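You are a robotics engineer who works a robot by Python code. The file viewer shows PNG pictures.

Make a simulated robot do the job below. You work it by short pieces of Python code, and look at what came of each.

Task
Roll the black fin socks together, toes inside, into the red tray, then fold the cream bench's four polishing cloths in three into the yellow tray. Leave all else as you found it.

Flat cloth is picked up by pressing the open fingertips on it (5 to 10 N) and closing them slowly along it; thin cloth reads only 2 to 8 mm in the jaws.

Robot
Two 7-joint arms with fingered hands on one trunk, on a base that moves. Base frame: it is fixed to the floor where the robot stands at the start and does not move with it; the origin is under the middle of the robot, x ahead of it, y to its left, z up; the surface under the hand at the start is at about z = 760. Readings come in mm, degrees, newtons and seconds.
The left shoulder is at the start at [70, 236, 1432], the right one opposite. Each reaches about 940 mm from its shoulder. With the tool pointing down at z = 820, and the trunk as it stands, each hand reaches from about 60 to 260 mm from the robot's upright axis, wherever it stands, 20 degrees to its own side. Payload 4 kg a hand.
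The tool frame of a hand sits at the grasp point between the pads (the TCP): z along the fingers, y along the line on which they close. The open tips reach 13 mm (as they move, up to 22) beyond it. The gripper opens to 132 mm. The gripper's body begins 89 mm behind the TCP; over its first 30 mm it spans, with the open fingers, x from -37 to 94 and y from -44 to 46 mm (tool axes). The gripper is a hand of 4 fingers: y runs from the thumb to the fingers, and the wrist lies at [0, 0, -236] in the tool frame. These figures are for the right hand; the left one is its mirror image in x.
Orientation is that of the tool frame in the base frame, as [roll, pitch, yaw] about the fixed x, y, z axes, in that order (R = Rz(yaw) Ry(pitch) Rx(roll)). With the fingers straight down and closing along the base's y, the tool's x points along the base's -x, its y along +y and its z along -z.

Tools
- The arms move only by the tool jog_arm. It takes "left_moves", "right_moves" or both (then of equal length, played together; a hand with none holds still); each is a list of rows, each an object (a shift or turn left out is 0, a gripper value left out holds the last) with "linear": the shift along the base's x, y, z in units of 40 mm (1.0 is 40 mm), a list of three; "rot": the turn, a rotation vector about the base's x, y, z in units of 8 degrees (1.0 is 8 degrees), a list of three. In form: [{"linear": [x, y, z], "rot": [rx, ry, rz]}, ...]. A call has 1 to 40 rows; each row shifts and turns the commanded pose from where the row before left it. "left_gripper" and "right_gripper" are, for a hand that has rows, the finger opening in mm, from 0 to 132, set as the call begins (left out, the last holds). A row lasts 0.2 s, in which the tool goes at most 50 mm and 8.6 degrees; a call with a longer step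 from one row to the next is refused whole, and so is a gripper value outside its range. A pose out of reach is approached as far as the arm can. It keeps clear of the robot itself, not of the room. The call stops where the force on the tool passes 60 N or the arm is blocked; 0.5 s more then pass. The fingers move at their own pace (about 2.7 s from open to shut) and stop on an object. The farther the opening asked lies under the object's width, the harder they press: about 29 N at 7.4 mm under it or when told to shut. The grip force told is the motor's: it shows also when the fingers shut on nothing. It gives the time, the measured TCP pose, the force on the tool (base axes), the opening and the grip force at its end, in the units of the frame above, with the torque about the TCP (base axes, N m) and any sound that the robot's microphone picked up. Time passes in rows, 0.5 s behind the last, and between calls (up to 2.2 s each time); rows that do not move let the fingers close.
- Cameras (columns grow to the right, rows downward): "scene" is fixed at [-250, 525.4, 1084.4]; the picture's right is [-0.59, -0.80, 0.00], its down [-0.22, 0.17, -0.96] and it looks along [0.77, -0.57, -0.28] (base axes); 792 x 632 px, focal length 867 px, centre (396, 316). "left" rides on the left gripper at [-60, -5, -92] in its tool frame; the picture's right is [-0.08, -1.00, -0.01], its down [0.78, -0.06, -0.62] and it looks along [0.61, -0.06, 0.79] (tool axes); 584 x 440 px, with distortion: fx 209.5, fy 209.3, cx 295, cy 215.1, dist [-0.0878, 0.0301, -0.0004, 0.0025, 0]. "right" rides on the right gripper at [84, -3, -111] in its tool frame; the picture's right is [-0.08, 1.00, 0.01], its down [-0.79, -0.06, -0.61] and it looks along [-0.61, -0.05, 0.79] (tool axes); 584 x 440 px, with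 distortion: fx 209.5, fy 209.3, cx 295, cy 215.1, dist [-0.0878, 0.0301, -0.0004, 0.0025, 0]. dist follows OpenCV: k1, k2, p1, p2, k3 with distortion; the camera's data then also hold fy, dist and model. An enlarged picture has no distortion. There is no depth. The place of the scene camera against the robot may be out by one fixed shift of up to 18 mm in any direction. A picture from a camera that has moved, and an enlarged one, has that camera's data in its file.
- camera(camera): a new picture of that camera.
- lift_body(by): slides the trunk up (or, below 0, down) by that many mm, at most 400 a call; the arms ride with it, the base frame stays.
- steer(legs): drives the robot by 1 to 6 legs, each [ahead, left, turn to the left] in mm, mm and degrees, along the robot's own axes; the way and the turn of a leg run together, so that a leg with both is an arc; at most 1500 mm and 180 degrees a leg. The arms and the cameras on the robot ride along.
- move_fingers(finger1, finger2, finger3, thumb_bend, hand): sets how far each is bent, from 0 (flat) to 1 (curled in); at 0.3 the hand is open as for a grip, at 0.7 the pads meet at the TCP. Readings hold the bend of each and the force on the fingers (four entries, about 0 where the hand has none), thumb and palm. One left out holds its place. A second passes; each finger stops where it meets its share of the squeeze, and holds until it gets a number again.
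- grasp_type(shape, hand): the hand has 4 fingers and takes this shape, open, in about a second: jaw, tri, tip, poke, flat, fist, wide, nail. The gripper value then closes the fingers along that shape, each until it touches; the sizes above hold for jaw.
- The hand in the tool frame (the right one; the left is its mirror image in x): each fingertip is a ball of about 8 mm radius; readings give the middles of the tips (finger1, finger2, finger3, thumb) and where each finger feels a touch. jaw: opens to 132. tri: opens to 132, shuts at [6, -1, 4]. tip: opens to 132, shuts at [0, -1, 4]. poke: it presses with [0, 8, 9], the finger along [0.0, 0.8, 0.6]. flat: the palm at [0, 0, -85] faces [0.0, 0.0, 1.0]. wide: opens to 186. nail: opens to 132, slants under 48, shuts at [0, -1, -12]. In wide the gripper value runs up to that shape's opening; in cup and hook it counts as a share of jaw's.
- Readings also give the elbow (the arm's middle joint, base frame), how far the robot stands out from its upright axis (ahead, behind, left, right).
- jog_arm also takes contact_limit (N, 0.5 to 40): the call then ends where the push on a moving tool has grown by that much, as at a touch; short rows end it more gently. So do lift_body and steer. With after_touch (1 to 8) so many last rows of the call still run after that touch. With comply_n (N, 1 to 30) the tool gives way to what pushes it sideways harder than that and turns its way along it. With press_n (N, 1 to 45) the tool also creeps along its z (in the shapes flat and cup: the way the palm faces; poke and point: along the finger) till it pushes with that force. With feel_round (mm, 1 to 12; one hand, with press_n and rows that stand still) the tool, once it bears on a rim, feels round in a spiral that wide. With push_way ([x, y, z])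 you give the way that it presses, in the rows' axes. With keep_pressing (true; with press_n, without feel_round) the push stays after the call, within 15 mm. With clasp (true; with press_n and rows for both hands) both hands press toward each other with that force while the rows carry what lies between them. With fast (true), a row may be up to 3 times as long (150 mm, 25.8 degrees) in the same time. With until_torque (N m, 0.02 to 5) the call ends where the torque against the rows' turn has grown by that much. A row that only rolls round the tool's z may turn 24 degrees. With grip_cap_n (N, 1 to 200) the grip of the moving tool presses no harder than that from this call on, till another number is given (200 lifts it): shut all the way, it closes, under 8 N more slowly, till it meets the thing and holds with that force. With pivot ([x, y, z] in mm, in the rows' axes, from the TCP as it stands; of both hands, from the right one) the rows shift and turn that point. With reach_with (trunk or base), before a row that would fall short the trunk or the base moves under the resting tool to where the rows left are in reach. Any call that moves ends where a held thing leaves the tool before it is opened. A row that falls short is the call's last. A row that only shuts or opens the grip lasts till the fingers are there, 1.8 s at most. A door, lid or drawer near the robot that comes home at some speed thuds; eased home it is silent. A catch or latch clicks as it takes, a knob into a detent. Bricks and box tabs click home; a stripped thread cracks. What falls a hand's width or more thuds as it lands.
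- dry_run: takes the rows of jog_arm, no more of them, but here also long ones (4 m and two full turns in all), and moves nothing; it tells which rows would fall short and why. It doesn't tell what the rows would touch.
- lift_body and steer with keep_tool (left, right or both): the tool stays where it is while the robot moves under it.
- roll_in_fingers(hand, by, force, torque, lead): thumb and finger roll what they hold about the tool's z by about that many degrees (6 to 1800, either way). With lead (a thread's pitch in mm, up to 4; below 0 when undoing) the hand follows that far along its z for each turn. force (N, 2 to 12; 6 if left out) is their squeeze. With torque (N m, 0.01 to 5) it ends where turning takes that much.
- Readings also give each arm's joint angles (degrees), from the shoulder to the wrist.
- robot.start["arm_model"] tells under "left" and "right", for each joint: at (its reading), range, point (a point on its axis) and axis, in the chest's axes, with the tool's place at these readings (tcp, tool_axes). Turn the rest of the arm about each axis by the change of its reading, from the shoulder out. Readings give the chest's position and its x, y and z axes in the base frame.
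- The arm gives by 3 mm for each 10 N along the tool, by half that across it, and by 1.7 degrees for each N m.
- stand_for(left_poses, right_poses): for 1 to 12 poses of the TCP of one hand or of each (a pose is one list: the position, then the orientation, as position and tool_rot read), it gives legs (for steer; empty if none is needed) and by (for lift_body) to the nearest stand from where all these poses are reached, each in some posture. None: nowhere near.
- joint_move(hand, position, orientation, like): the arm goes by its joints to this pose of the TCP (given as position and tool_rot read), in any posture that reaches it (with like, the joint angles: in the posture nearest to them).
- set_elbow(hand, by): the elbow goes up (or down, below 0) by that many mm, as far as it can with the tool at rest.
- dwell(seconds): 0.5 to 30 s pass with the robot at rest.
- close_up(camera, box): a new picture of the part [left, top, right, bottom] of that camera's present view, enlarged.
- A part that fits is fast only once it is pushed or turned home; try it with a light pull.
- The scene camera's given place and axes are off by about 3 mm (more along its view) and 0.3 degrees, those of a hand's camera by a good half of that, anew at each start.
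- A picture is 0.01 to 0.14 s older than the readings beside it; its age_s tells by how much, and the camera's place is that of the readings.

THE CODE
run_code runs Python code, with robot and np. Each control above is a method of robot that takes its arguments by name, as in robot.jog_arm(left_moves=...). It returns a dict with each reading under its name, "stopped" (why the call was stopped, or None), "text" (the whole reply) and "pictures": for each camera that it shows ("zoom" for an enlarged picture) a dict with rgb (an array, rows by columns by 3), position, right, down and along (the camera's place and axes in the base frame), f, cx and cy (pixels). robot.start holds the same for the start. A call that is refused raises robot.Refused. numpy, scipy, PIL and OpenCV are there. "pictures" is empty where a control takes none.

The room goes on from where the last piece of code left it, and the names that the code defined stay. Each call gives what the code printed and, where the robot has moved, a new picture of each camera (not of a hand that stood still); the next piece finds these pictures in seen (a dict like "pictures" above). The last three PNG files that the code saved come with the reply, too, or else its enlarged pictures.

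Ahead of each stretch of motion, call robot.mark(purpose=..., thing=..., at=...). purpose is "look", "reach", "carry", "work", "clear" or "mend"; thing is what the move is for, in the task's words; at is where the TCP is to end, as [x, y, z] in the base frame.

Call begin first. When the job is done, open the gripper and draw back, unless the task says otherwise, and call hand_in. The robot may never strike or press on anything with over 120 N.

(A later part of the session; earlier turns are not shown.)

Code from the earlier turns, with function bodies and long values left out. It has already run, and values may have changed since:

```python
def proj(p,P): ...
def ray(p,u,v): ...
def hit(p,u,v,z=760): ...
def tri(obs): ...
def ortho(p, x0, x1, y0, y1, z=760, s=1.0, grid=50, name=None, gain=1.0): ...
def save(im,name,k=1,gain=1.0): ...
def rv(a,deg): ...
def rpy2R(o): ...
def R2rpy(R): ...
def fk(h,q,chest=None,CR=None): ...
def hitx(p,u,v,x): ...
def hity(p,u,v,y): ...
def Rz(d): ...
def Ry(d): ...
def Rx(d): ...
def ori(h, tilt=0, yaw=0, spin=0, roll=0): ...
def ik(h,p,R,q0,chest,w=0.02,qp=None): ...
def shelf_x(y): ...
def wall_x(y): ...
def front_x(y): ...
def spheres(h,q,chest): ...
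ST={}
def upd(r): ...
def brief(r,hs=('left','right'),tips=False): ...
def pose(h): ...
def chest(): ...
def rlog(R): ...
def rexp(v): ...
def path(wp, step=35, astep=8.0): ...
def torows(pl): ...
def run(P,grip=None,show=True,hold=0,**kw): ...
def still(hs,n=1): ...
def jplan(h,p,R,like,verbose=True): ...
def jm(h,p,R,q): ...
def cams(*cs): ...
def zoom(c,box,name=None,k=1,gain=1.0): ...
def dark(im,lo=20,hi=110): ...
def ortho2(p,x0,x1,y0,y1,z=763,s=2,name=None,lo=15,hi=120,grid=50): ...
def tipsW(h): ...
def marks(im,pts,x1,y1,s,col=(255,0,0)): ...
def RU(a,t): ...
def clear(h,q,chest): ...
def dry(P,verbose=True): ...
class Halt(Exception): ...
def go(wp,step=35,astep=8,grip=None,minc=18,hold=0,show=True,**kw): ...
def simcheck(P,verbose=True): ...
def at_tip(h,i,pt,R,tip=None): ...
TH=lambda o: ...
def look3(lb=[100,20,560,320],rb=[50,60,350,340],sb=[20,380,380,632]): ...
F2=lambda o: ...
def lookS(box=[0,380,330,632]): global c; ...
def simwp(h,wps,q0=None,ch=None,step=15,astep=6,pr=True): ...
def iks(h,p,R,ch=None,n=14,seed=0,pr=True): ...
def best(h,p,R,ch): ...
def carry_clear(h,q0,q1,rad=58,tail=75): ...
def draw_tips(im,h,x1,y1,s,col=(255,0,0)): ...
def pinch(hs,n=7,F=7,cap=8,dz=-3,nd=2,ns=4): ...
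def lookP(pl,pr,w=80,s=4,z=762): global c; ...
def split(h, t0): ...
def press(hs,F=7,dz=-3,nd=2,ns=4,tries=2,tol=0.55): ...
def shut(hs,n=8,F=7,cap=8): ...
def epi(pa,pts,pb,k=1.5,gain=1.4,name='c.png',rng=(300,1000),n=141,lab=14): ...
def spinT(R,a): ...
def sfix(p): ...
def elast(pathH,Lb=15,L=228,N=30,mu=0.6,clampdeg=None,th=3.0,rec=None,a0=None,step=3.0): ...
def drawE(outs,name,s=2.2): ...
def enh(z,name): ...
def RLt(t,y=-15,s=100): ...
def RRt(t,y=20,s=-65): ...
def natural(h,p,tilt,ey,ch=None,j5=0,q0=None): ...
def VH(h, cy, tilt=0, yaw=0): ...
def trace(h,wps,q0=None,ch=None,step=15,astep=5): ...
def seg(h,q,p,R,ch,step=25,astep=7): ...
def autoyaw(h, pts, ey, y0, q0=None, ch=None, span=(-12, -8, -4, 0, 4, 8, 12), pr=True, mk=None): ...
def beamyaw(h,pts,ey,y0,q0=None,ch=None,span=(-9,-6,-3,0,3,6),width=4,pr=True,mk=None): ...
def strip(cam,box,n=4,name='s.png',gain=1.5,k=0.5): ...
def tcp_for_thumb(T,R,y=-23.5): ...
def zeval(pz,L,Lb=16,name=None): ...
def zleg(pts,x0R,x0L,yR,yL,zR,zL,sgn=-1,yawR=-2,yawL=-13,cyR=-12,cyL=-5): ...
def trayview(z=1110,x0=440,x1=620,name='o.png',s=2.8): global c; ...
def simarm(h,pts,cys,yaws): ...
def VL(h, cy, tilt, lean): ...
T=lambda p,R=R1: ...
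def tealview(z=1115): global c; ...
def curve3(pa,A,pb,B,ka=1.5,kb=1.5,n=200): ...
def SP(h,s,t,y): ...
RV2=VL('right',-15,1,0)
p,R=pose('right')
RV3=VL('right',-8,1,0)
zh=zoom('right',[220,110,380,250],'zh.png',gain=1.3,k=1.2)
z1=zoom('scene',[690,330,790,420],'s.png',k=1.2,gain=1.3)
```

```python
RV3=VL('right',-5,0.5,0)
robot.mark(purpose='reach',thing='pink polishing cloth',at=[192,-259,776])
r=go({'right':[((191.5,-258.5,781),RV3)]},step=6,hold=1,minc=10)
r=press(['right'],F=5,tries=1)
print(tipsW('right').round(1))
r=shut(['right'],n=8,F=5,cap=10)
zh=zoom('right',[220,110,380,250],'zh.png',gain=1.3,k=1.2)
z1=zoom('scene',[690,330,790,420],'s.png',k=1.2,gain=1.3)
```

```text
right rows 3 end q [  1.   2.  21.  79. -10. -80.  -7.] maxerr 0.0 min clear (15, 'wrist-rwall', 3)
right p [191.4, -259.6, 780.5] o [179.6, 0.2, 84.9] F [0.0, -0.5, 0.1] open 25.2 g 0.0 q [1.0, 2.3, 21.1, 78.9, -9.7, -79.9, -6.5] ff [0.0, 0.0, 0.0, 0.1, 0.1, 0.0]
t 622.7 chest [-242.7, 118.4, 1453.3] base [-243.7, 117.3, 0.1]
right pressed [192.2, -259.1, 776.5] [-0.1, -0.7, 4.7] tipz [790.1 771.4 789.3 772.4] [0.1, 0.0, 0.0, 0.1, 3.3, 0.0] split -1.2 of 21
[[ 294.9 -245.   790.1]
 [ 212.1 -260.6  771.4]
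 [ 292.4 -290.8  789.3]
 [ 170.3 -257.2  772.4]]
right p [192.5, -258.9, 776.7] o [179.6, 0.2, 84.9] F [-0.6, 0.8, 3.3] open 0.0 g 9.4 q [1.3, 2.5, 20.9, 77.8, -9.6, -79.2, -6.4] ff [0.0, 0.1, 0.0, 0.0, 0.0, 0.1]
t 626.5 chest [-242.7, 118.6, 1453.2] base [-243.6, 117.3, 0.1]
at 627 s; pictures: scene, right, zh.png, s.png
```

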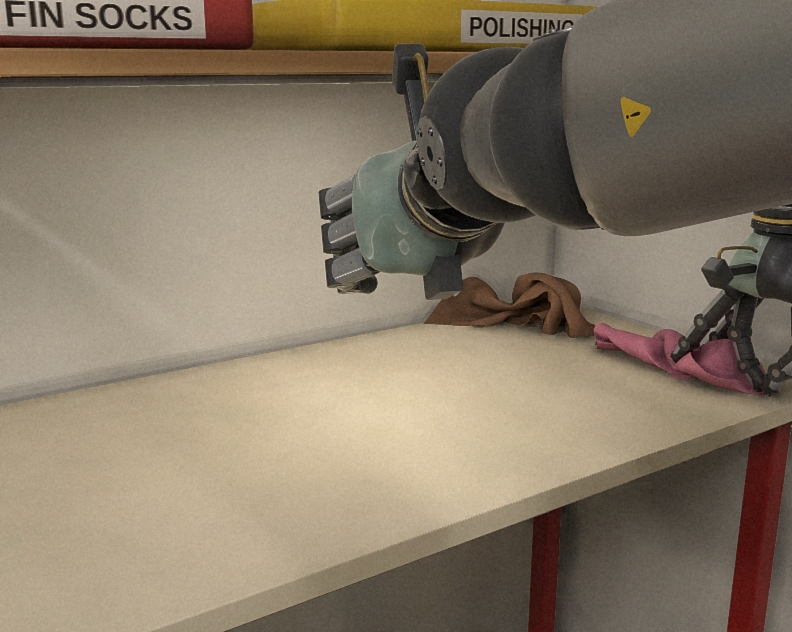

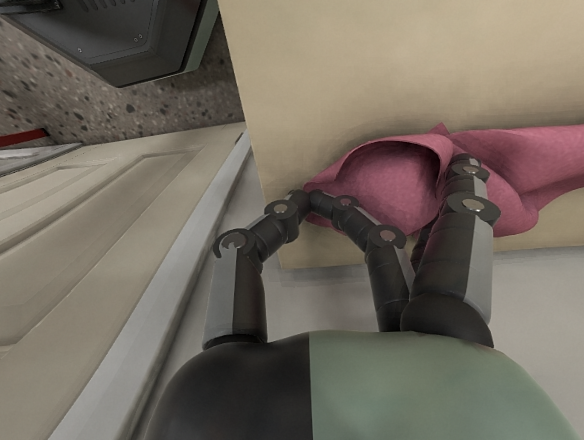

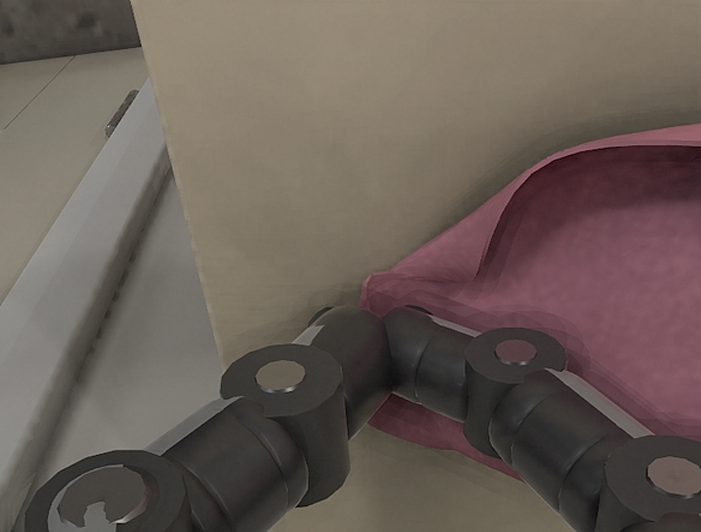

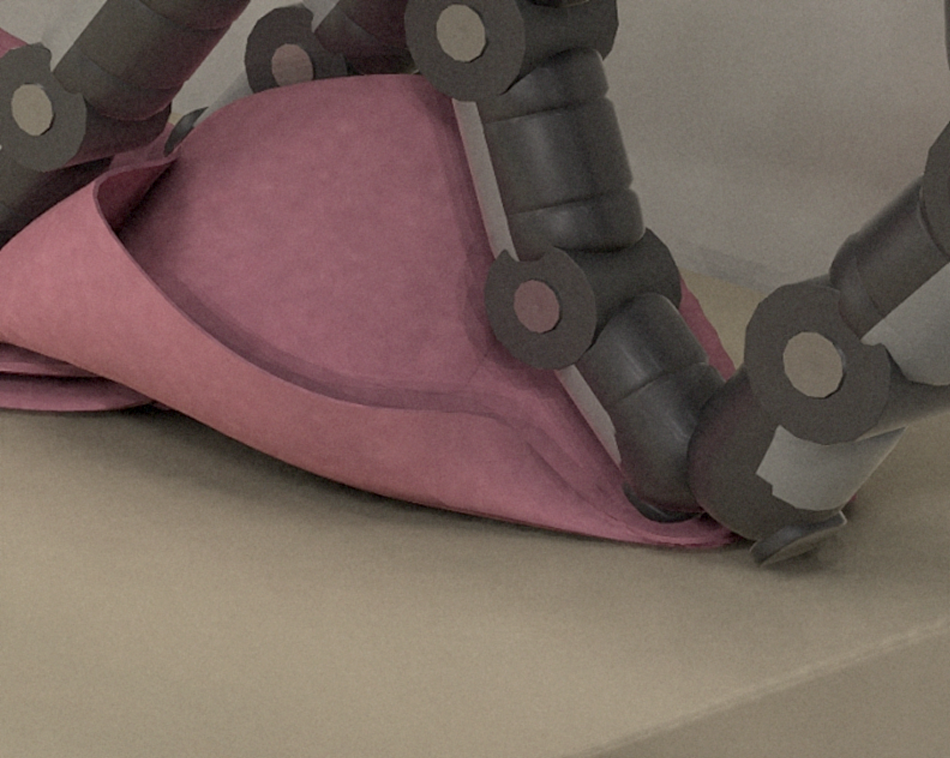

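```python
print(ST['right_fingertips'])
p,R=pose('right')
robot.mark(purpose='carry',thing='pink polishing cloth',at=[195,-255,800])
r=go({'right':[(p+[2,3,24],R)]},step=6,hold=1,minc=10)
print(ST['right_fingertips'])
zh=zoom('right',[220,110,380,250],'zh.png',gain=1.3,k=1.2)
z1=zoom('scene',[690,330,790,420],'s.png',k=1.2,gain=1.3)
```

```text
[[23.6, 97.9, -7.6], [-0.2, 4.6, 5.2], [-22.7, 97.8, -7.8], [0.8, -5.4, 3.5]]
right rows 5 end q [  1.   2.  21.  82. -10. -83.  -6.] maxerr 0.0 min clear (16, 'wrist-rwall', 1)
right p [193.4, -256.0, 798.9] o [179.5, 0.2, 84.9] F [-0.1, -0.2, 0.0] open 0.0 g 10.2 q [0.6, 1.6, 21.2, 82.6, -9.9, -83.0, -6.3] ff [0.0, 0.1, 0.0, 0.0, 0.1, 0.0]
t 629.0 chest [-242.7, 118.4, 1453.3] base [-243.7, 117.3, 0.1]
[[22.9, 83.9, 0.9], [-0.2, 6.1, 6.3], [-23.1, 91.1, -2.6], [-0.4, -7.2, 4.2]]
at 630 s; pictures: scene, right, zh.png, s.png
```

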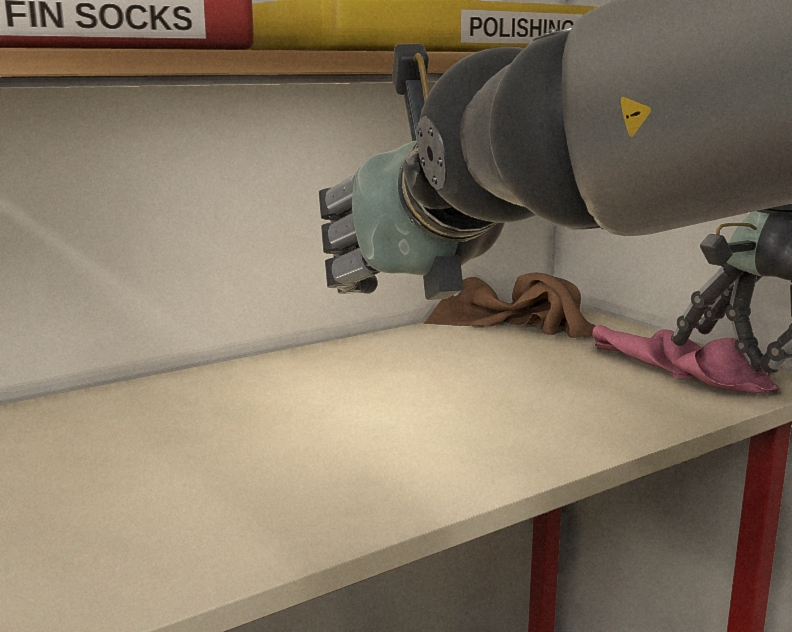

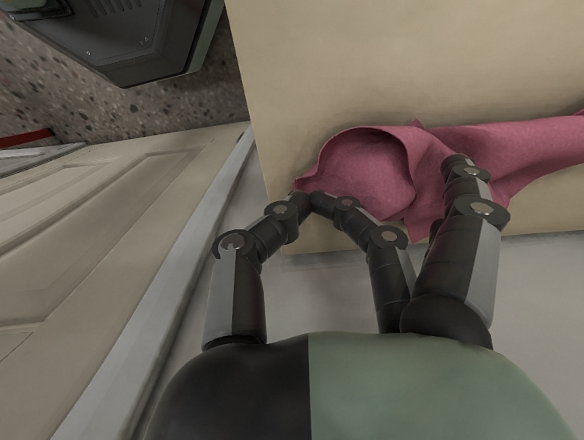

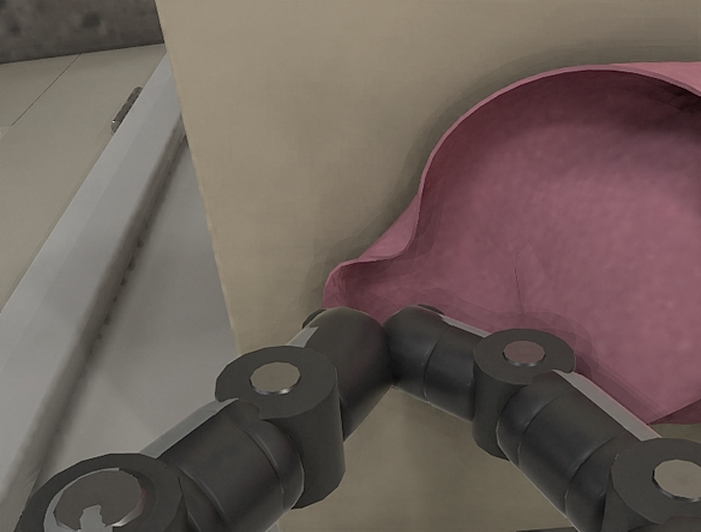

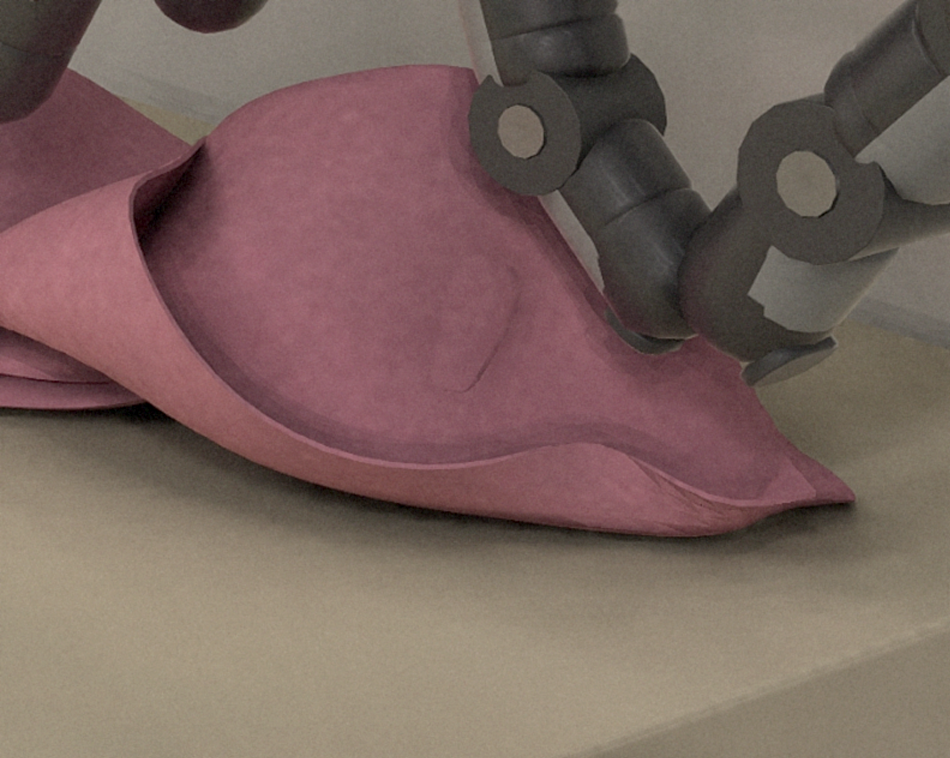

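```python
for z in (763,765,767): print(z,hit(sfix(z1),853/1.2,498/1.2,z).round())
print(front_x(-265))
save(draw_tips(ortho(zh,150,260,-310,-200,z=766,s=7,gain=1.3,grid=20),'right',260,-200,7),'o.png')
RF=VH('right',0,48,-14); f2=np.array([0,8.5,2.5])
TF=lambda p,R=RF:(np.array(p,float)-R@f2,R)
W=[TF((196,-262,800),VH('right',-3,24,-14)),TF((196,-265,790)),TF((196,-265,772)),TF((165,-260,772))]
for t in trace('right',W): print(t,clear('right',t[0],chest()))
```

```text
763 [ 189. -288.  763.]
765 [ 187. -283.  765.]
767 [ 184. -278.  767.]
159.0
(array([-14.,  -3.,  23.,  94., -11., -55.,  -8.]), np.float64(0.0), -133, -114, -114) (24, 'palm-rwall')
(array([-21.,  -4.,  22.,  87., -10., -18., -14.]), np.float64(0.0), -111, -103, -103) (32, 'palm-rwall')
(array([-20.,  -4.,  22.,  83.,  -9., -15., -14.]), np.float64(0.0), -106, -105, -106) (32, 'palm-rwall')
(array([-24.,  -5.,  23.,  85., -10., -13., -14.]), np.float64(0.0), -104, -99, -99) (32, 'palm-rwall')
at 630 s; pictures: o.png
```

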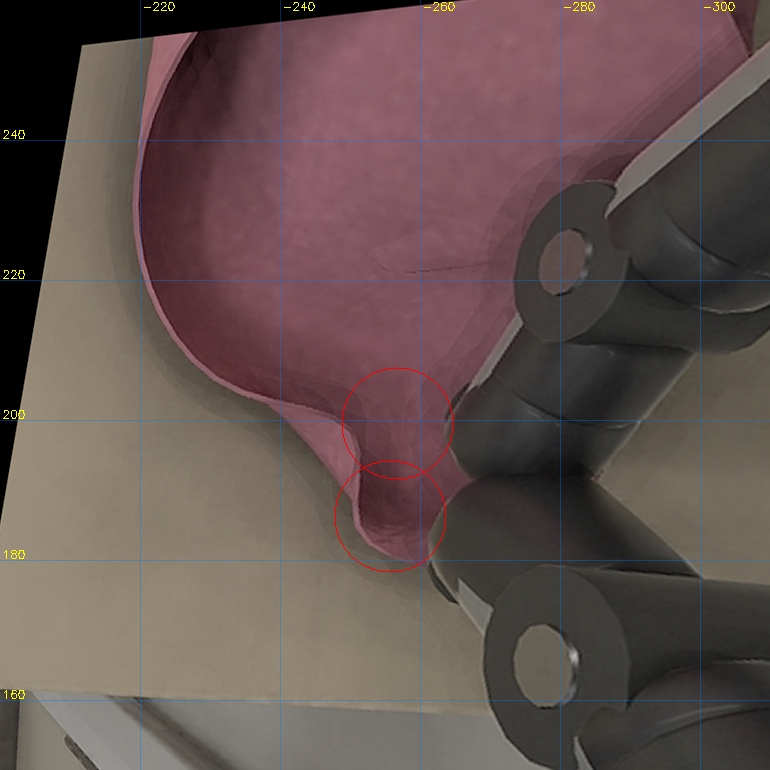

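```python
robot.mark(purpose='mend',thing='pink polishing cloth',at=[194,-266,792])
r=upd(robot.move_fingers(hand='right',thumb_bend=0.33,finger1=0.56,finger3=0.56,finger2=0.69))
W=[TF((199,-262,805),VH('right',-3,24,-14)),TF((200,-266,800))]
r=go({'right':W},step=10,astep=7,hold=1,minc=10); brief(r,['right'],tips=True); print(tipsW('right').round())
zh=zoom('right',[200,100,380,260],'zh.png',gain=1.3,k=1.2)
z1=zoom('scene',[690,330,790,420],'s.png',k=1.2,gain=1.3)
save(draw_tips(ortho(zh,130,250,-320,-200,z=766,s=6,gain=1.3,grid=20),'right',250,-200,6),'o.png')
```

```text
right rows 8 end q [-21.  -4.  23.  89. -10. -19. -13.] maxerr 0.0 min clear (20, 'palm-rwall', 1)
right p [193.1, -266.0, 795.9] o [132.9, 10.2, 85.7] F [-0.7, 0.0, 0.7] open 102.4 g 0.1 q [-21.3, -4.0, 22.4, 89.1, -10.0, -19.5, -13.0] ff [0.1, 0.1, 0.1, 0.1, 0.1, 0.1]
t 633.8 chest [-243.6, 118.8, 1453.3] base [-243.7, 117.3, 0.1]
right p [193.1, -266.0, 795.9] o [132.9, 10.2, 85.7] F [-0.7, 0.0, 0.7] open 102.4 g 0.1 q [-21.3, -4.0, 22.4, 89.1, -10.0, -19.5, -13.0] ff [0.1, 0.1, 0.1, 0.1, 0.1, 0.1]
   tips [[23.6, 38.6, 7.8], [-0.5, 9.0, 6.3], [-23.2, 40.5, 9.3], [-0.1, -76.2, 1.2]] [0.51, 0.69, 0.5, 0.34] fingers
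t 633.8 chest [-243.6, 118.8, 1453.3] base [-243.7, 117.3, 0.1]
[[ 227. -241.  814.]
 [ 204. -267.  798.]
 [ 226. -287.  823.]
 [ 141. -272.  740.]]
at 634 s; pictures: scene, right, zh.png, s.png, o.png
```

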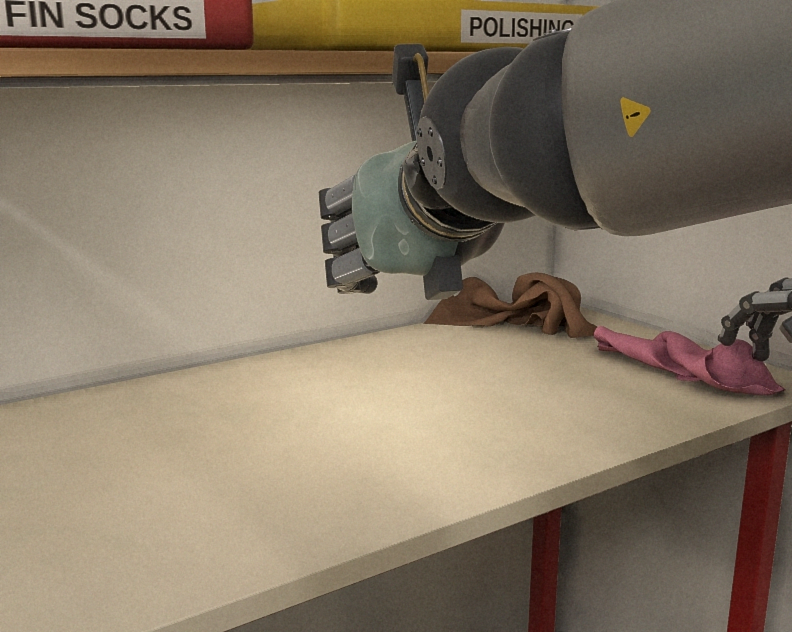

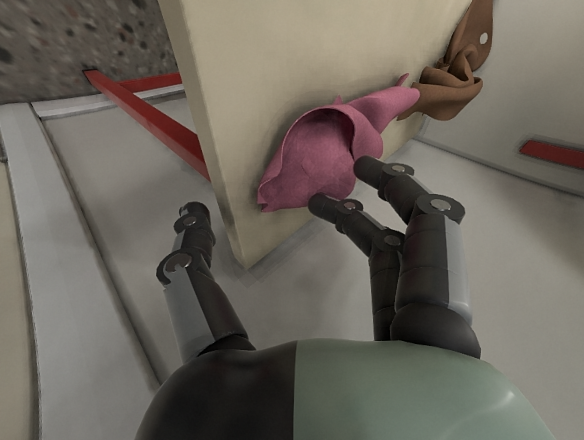

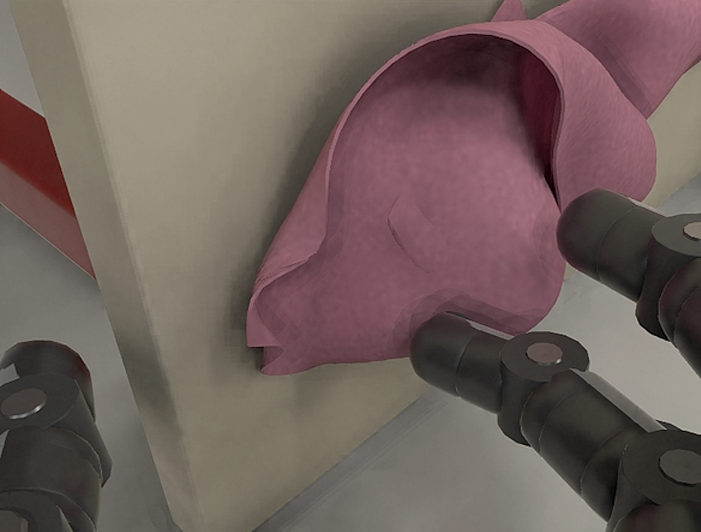

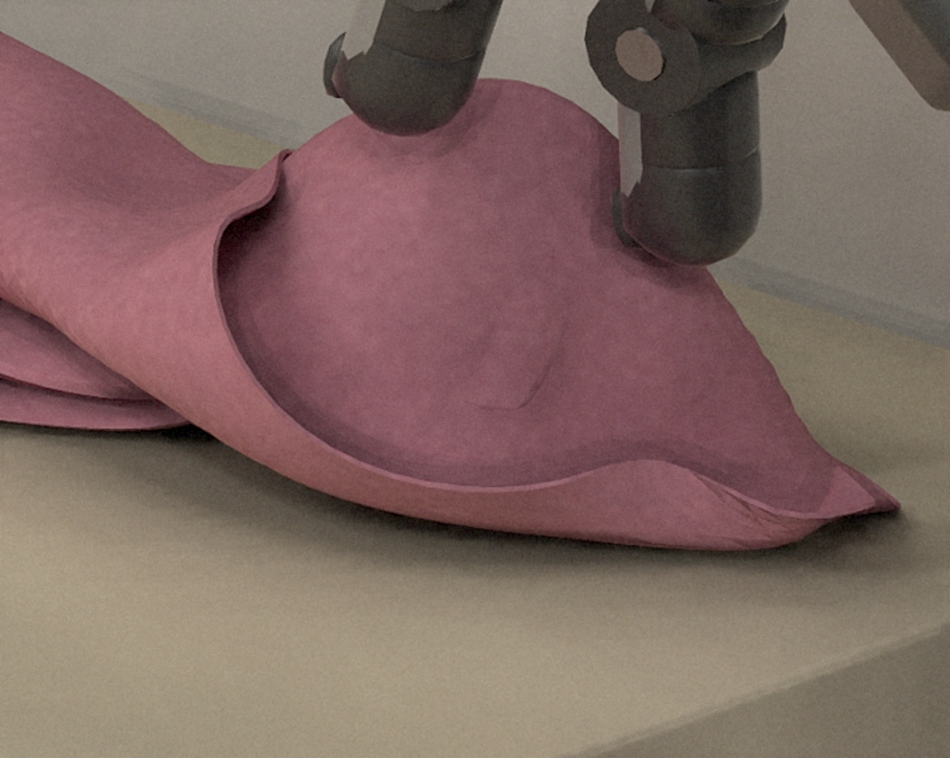

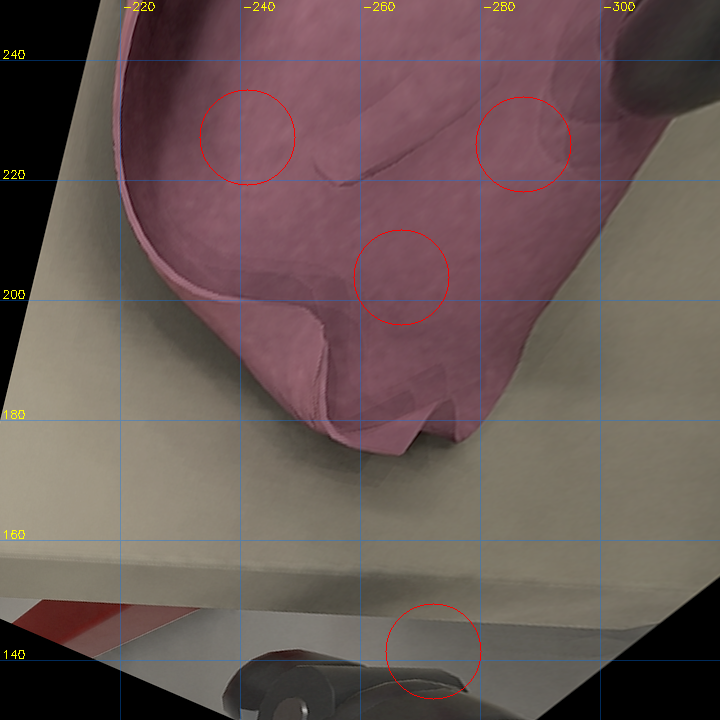

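```python
f2=np.array(ST['right_fingertips'][1]); 
robot.mark(purpose='work',thing='pink polishing cloth',at=[155,-263,770])
r=go({'right':[(np.array([199,-267,778.])-RF@f2,RF)]},step=7,hold=0,minc=10)
r=upd(robot.jog_arm(right_moves=[{'linear':[0,0,-2/40]}]*2+[{'linear':[0,0,0]}]*3,press_n=3,push_way=[0,0,-1])); brief(r,['right']); t=tipsW('right'); print(t.round(1))
if t[1,2]>766:
    dx=166-t[1,0]
    r=upd(robot.jog_arm(right_moves=[{'linear':[dx/6/40,0.5/40,0]}]*6+[{'linear':[0,0,0]}],press_n=3,push_way=[0,0,-1])); brief(r,['right']); print(tipsW('right').round(1))
zh=zoom('right',[200,100,380,260],'zh.png',gain=1.3,k=1.2)
save(draw_tips(ortho(zh,110,230,-320,-200,z=763,s=6,gain=1.3,grid=20),'right',230,-200,6),'o.png')
```

```text
right rows 3 end q [-20.  -4.  22.  84.  -9. -16. -14.] maxerr 0.0 min clear (27, 'palm-rwall', 1)
right p [186.9, -265.8, 775.1] o [133.0, 10.1, 85.2] F [-0.3, -0.5, 0.6] open 95.3 g 0.0 q [-20.4, -3.8, 22.3, 84.7, -9.3, -16.1, -13.5] ff [0.1, 0.0, 0.0, 0.0, 0.1, 0.1]
t 634.9 chest [-243.8, 118.8, 1453.3] base [-243.7, 117.3, 0.1]
right p [187.0, -265.4, 768.4] o [133.0, 10.1, 85.2] F [-0.5, -0.3, 0.8] open 95.3 g 0.2 q [-19.9, -3.7, 22.2, 83.1, -9.1, -15.1, -13.6] ff [0.0, 0.1, 0.0, 0.0, 0.1, 0.0]
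t 636.2 chest [-243.8, 118.8, 1453.3] base [-243.7, 117.3, 0.1]
[[ 214.1 -241.8  783.7]
 [ 197.7 -266.4  770.7]
 [ 209.9 -286.5  791.3]
 [ 135.3 -271.1  712.7]]
right p [155.1, -262.9, 765.0] o [132.9, 10.2, 85.2] F [0.2, -0.5, 2.8] open 95.3 g 0.0 q [-23.9, -4.4, 22.5, 84.9, -9.9, -12.8, -13.2] ff [0.0, 0.0, 0.1, 0.1, 0.1, 0.0]
t 637.8 chest [-244.3, 118.8, 1453.5] base [-243.7, 117.3, 0.1]
[[ 182.1 -239.3  780.3]
 [ 167.3 -262.8  770.6]
 [ 178.  -283.9  788. ]
 [ 103.4 -268.7  709.3]]
at 638 s; pictures: scene, right, zh.png, o.png
```

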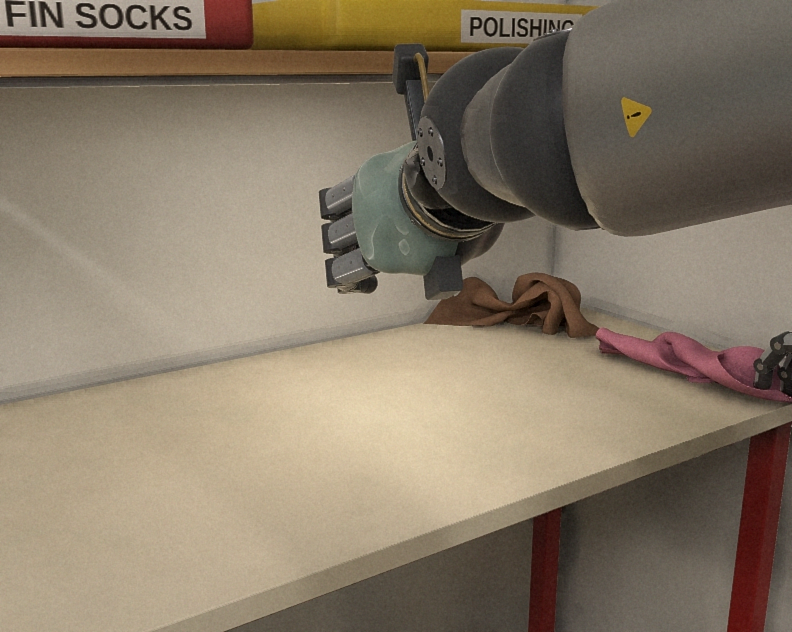

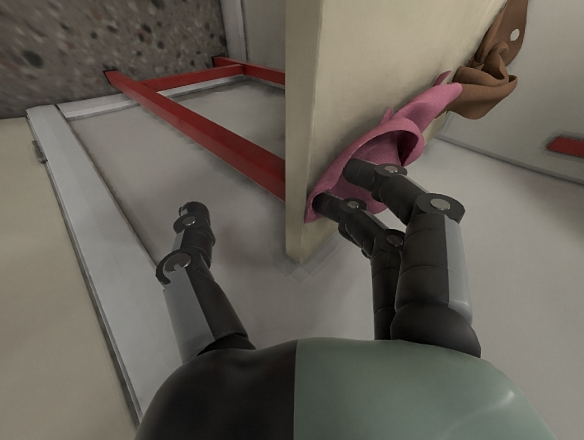

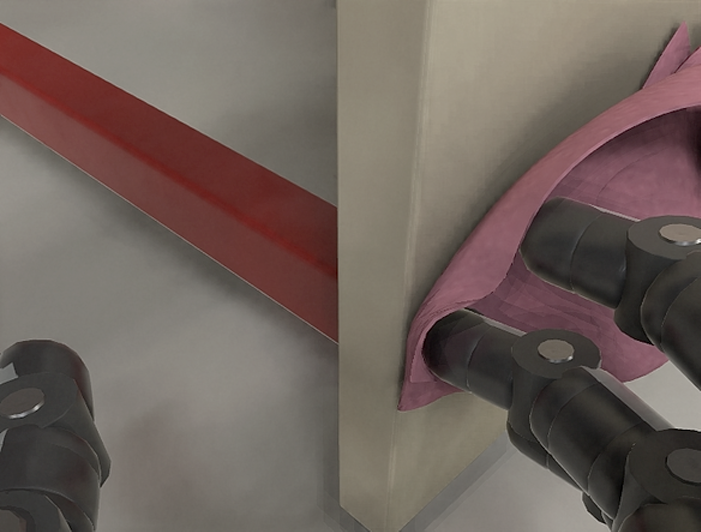

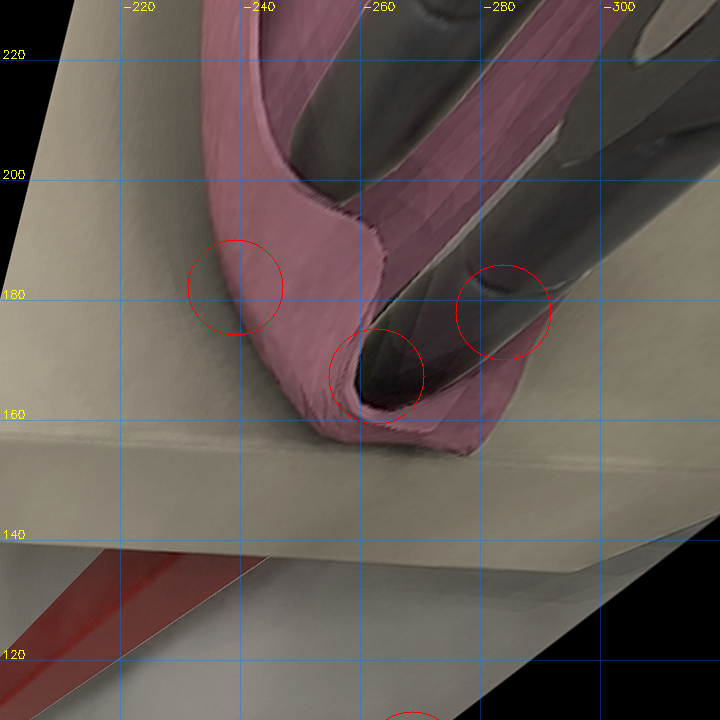

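```python
p,R=pose('right')
r=go({'right':[(p+[3,0,9],R),(p+[17,-3,9],R),(p+[18,-3,0],R)]},step=[9,8,5],hold=1,minc=10)
r=upd(robot.jog_arm(right_moves=[{'linear':[0,0,0]}]*3,press_n=4,push_way=[0,0,-1])); brief(r,['right']); t=tipsW('right'); print(t.round(1))
if r['right_wrist_force'][2]>2.5:
    dx=163.5-t[1,0]
    r=upd(robot.jog_arm(right_moves=[{'linear':[dx/5/40,0.4/40,0]}]*5+[{'linear':[0,0,0]}],press_n=4,push_way=[0,0,-1])); brief(r,['right']); print(tipsW('right').round(1))
zh=zoom('right',[240,120,380,250],'zh.png',gain=1.3,k=1.4)
zl=zoom('left',[470,140,584,240],'zl.png',gain=1.4,k=1.4)
```

```text
right rows 6 end q [-21.  -4.  22.  83.  -9. -14. -13.] maxerr 0.0 min clear (28, 'palm-rwall', 4)
right p [173.8, -266.5, 766.2] o [132.7, 10.2, 85.2] F [-1.5, 0.3, 4.3] open 95.3 g 0.9 q [-21.5, -3.5, 22.3, 83.3, -9.4, -13.6, -13.2] ff [0.1, 1.3, 0.0, 0.1, 0.1, 0.0]
t 639.7 chest [-244.4, 118.9, 1453.5] base [-243.7, 117.3, 0.1]
right p [174.3, -266.3, 766.5] o [132.6, 10.2, 85.2] F [-0.3, -0.3, 4.3] open 95.3 g 0.6 q [-21.5, -3.5, 22.3, 83.4, -9.5, -13.6, -13.1] ff [0.1, 1.4, 0.0, 0.0, 0.0, 0.0]
t 640.6 chest [-244.4, 118.9, 1453.5] base [-243.7, 117.3, 0.1]
[[ 201.2 -242.6  782. ]
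 [ 184.4 -267.2  770.3]
 [ 197.1 -287.3  789.6]
 [ 122.9 -272.2  710.5]]
right p [153.6, -264.1, 766.3] o [132.7, 10.2, 85.1] F [0.2, -0.3, 4.1] open 95.3 g 0.4 q [-24.3, -4.1, 22.4, 85.1, -9.9, -12.5, -12.8] ff [0.1, 1.3, 0.0, 0.0, 0.1, 0.0]
t 642.4 chest [-244.3, 119.0, 1453.6] base [-243.7, 117.3, 0.1]
[[ 180.6 -240.5  781.7]
 [ 163.7 -265.   770.1]
 [ 176.4 -285.1  789.3]
 [ 102.1 -269.9  710.4]]
at 642 s; pictures: scene, zh.png, zl.png
```

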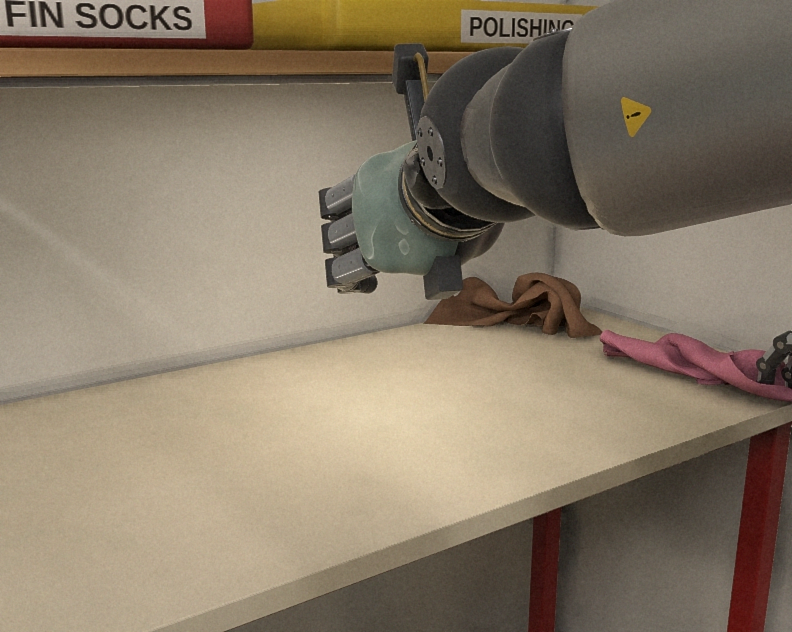

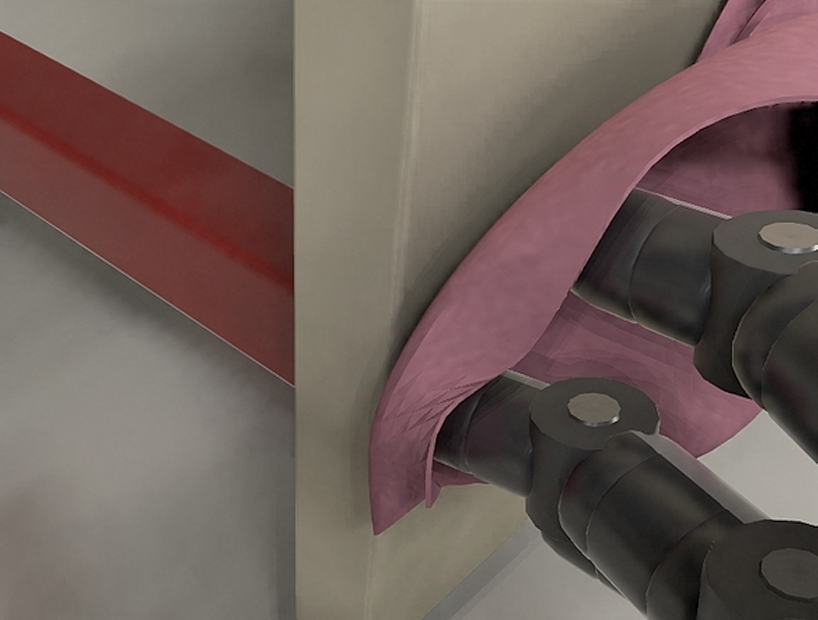

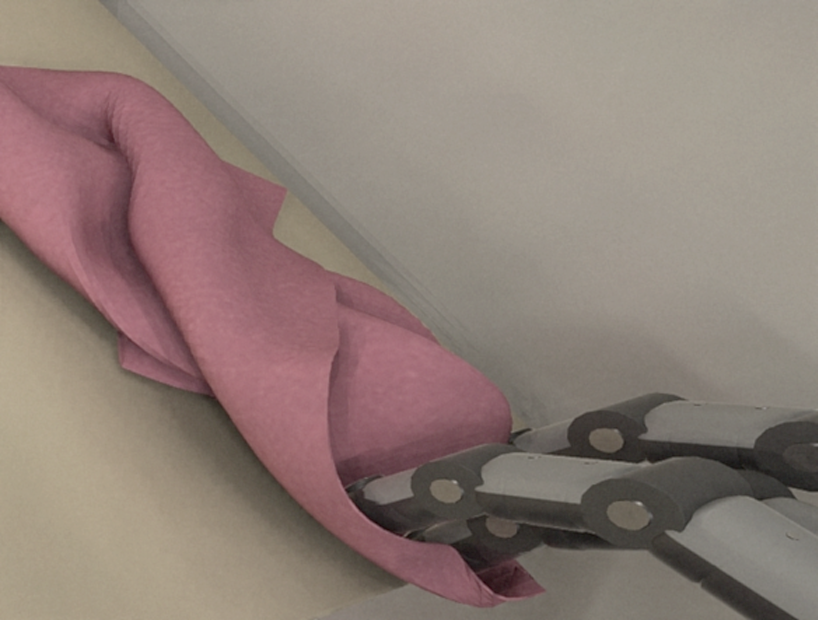

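```python
robot.mark(purpose='reach',thing='pink polishing cloth',at=[154,-264,766])
r=upd(robot.move_fingers(hand='right',thumb_bend=0.72,finger2=0.74)); brief(r,['right'],tips=True)
for i in range(3):
    if ST['right_bend'][3]<0.68:
        r=upd(robot.dwell(seconds=1.0)); brief(r,['right'],tips=True)
zh=zoom('right',[240,120,380,250],'zh.png',gain=1.3,k=1.4)
zl=zoom('left',[470,140,584,240],'zl.png',gain=1.4,k=1.4)
```

```text
right p [153.7, -264.1, 766.4] o [132.6, 10.2, 85.1] F [0.2, -0.2, 5.0] open 59.8 g 1.3 q [-24.3, -4.1, 22.5, 85.1, -9.9, -12.4, -12.8] ff [0.1, 1.5, 0.0, 0.0, 0.0, 0.1]
   tips [[22.7, 31.4, 4.9], [-0.7, 9.6, 4.9], [-22.8, 30.8, 4.9], [-0.6, -39.6, 9.4]] [0.56, 0.69, 0.56, 0.61] fingers
t 643.7 chest [-244.4, 118.9, 1453.5] base [-243.7, 117.3, 0.1]
right p [153.6, -264.1, 766.4] o [132.6, 10.2, 85.1] F [0.2, -0.1, 5.0] open 31.1 g 0.9 q [-24.3, -4.1, 22.4, 85.1, -9.9, -12.4, -12.8] ff [0.1, 1.4, 0.0, 0.0, 0.1, 0.1]
   tips [[22.7, 31.4, 4.9], [-0.7, 9.6, 4.9], [-22.8, 30.8, 4.9], [0.1, -7.7, 2.8]] [0.56, 0.69, 0.56, 0.7] fingers
t 644.7 chest [-244.3, 119.0, 1453.5] base [-243.7, 117.3, 0.1]
at 645 s; pictures: scene, right, zh.png, zl.png
```

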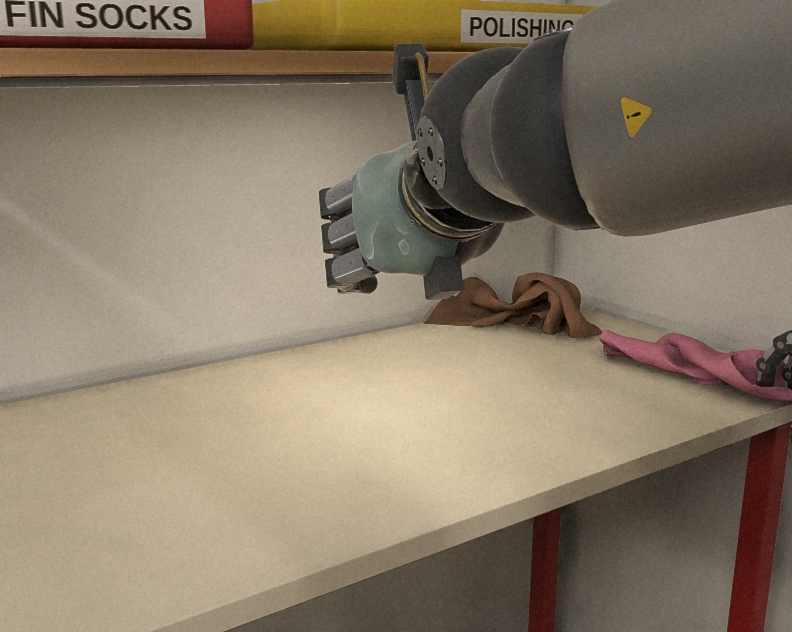

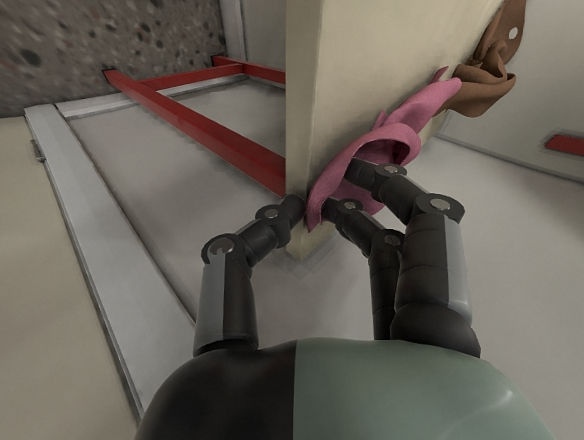

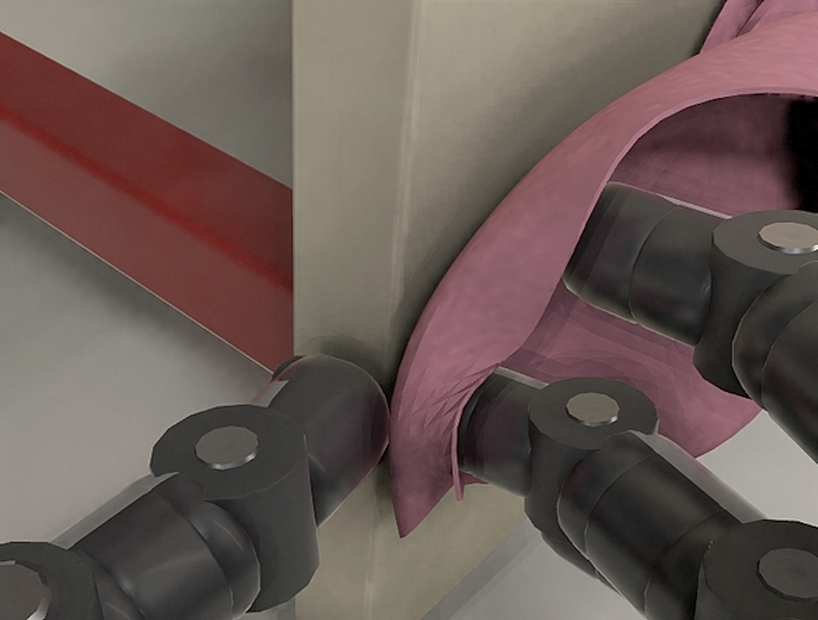

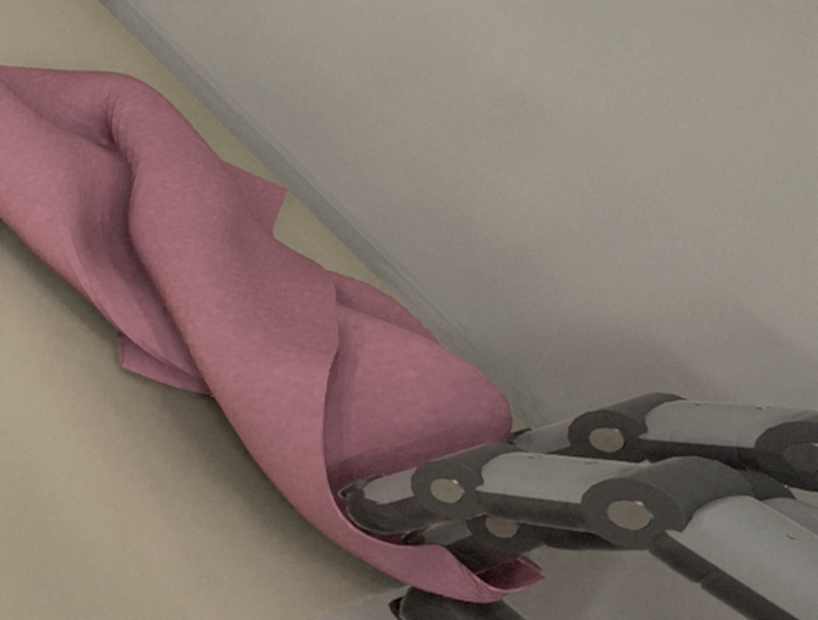

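```python
p,R=pose('right')
robot.mark(purpose='carry',thing='pink polishing cloth',at=[165,-250,820])
r=go({'right':[(p+[-2,0,4],R)]},step=2.5,hold=1,minc=10)
r=upd(robot.move_fingers(hand='right',thumb_bend=0.72,finger2=0.77)); brief(r,['right'],tips=True)
r=go({'right':[(p+[0,3,20],R),(p+[14,16,60],R)]},step=[8,14],hold=1,minc=10); print(ST['right_fingertips'])
zh=zoom('right',[240,120,380,250],'zh.png',gain=1.3,k=1.4)
zl=zoom('left',[470,140,584,240],'zl.png',gain=1.4,k=1.4)
```

```text
right rows 2 end q [-25.  -4.  22.  86. -10. -13. -13.] maxerr 0.0 min clear (30, 'palm-rwall', 1)
right p [150.4, -264.0, 768.3] o [132.7, 10.1, 85.1] F [-0.3, -0.1, 0.7] open 31.0 g 0.1 q [-24.9, -4.3, 22.5, 85.9, -10.0, -12.7, -12.7] ff [0.1, 0.1, 0.1, 0.1, 0.1, 0.0]
t 645.4 chest [-244.1, 118.6, 1453.5] base [-243.7, 117.3, 0.1]
right p [150.7, -264.0, 768.4] o [132.7, 10.2, 85.1] F [-0.3, -0.1, 0.4] open 31.4 g 0.0 q [-24.8, -4.3, 22.5, 85.9, -10.0, -12.7, -12.7] ff [0.0, 0.0, 0.0, 0.0, 0.1, 0.1]
   tips [[22.7, 31.4, 4.9], [-0.2, 8.4, 5.2], [-22.8, 30.8, 4.9], [0.4, -9.4, 3.5]] [0.56, 0.7, 0.56, 0.7] fingers
t 646.4 chest [-244.0, 118.6, 1453.5] base [-243.7, 117.3, 0.1]
right rows 7 end q [-27.  -7.  21.  98.  -9. -22. -13.] maxerr 0.0 min clear (31, 'palm-rwall', 1)
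right p [167.4, -247.4, 826.8] o [132.7, 10.2, 85.2] F [-0.2, -0.3, 0.5] open 31.9 g 0.1 q [-27.6, -6.8, 20.8, 98.9, -8.7, -22.3, -12.6] ff [0.0, 0.0, 0.0, 0.0, 0.0, 0.0]
t 648.7 chest [-244.1, 118.6, 1453.5] base [-243.7, 117.3, 0.1]
[[22.7, 31.4, 4.9], [0.6, 6.1, 4.1], [-22.8, 30.8, 4.9], [0.4, -9.4, 3.5]]
at 649 s; pictures: scene, right, zh.png, zl.png
```

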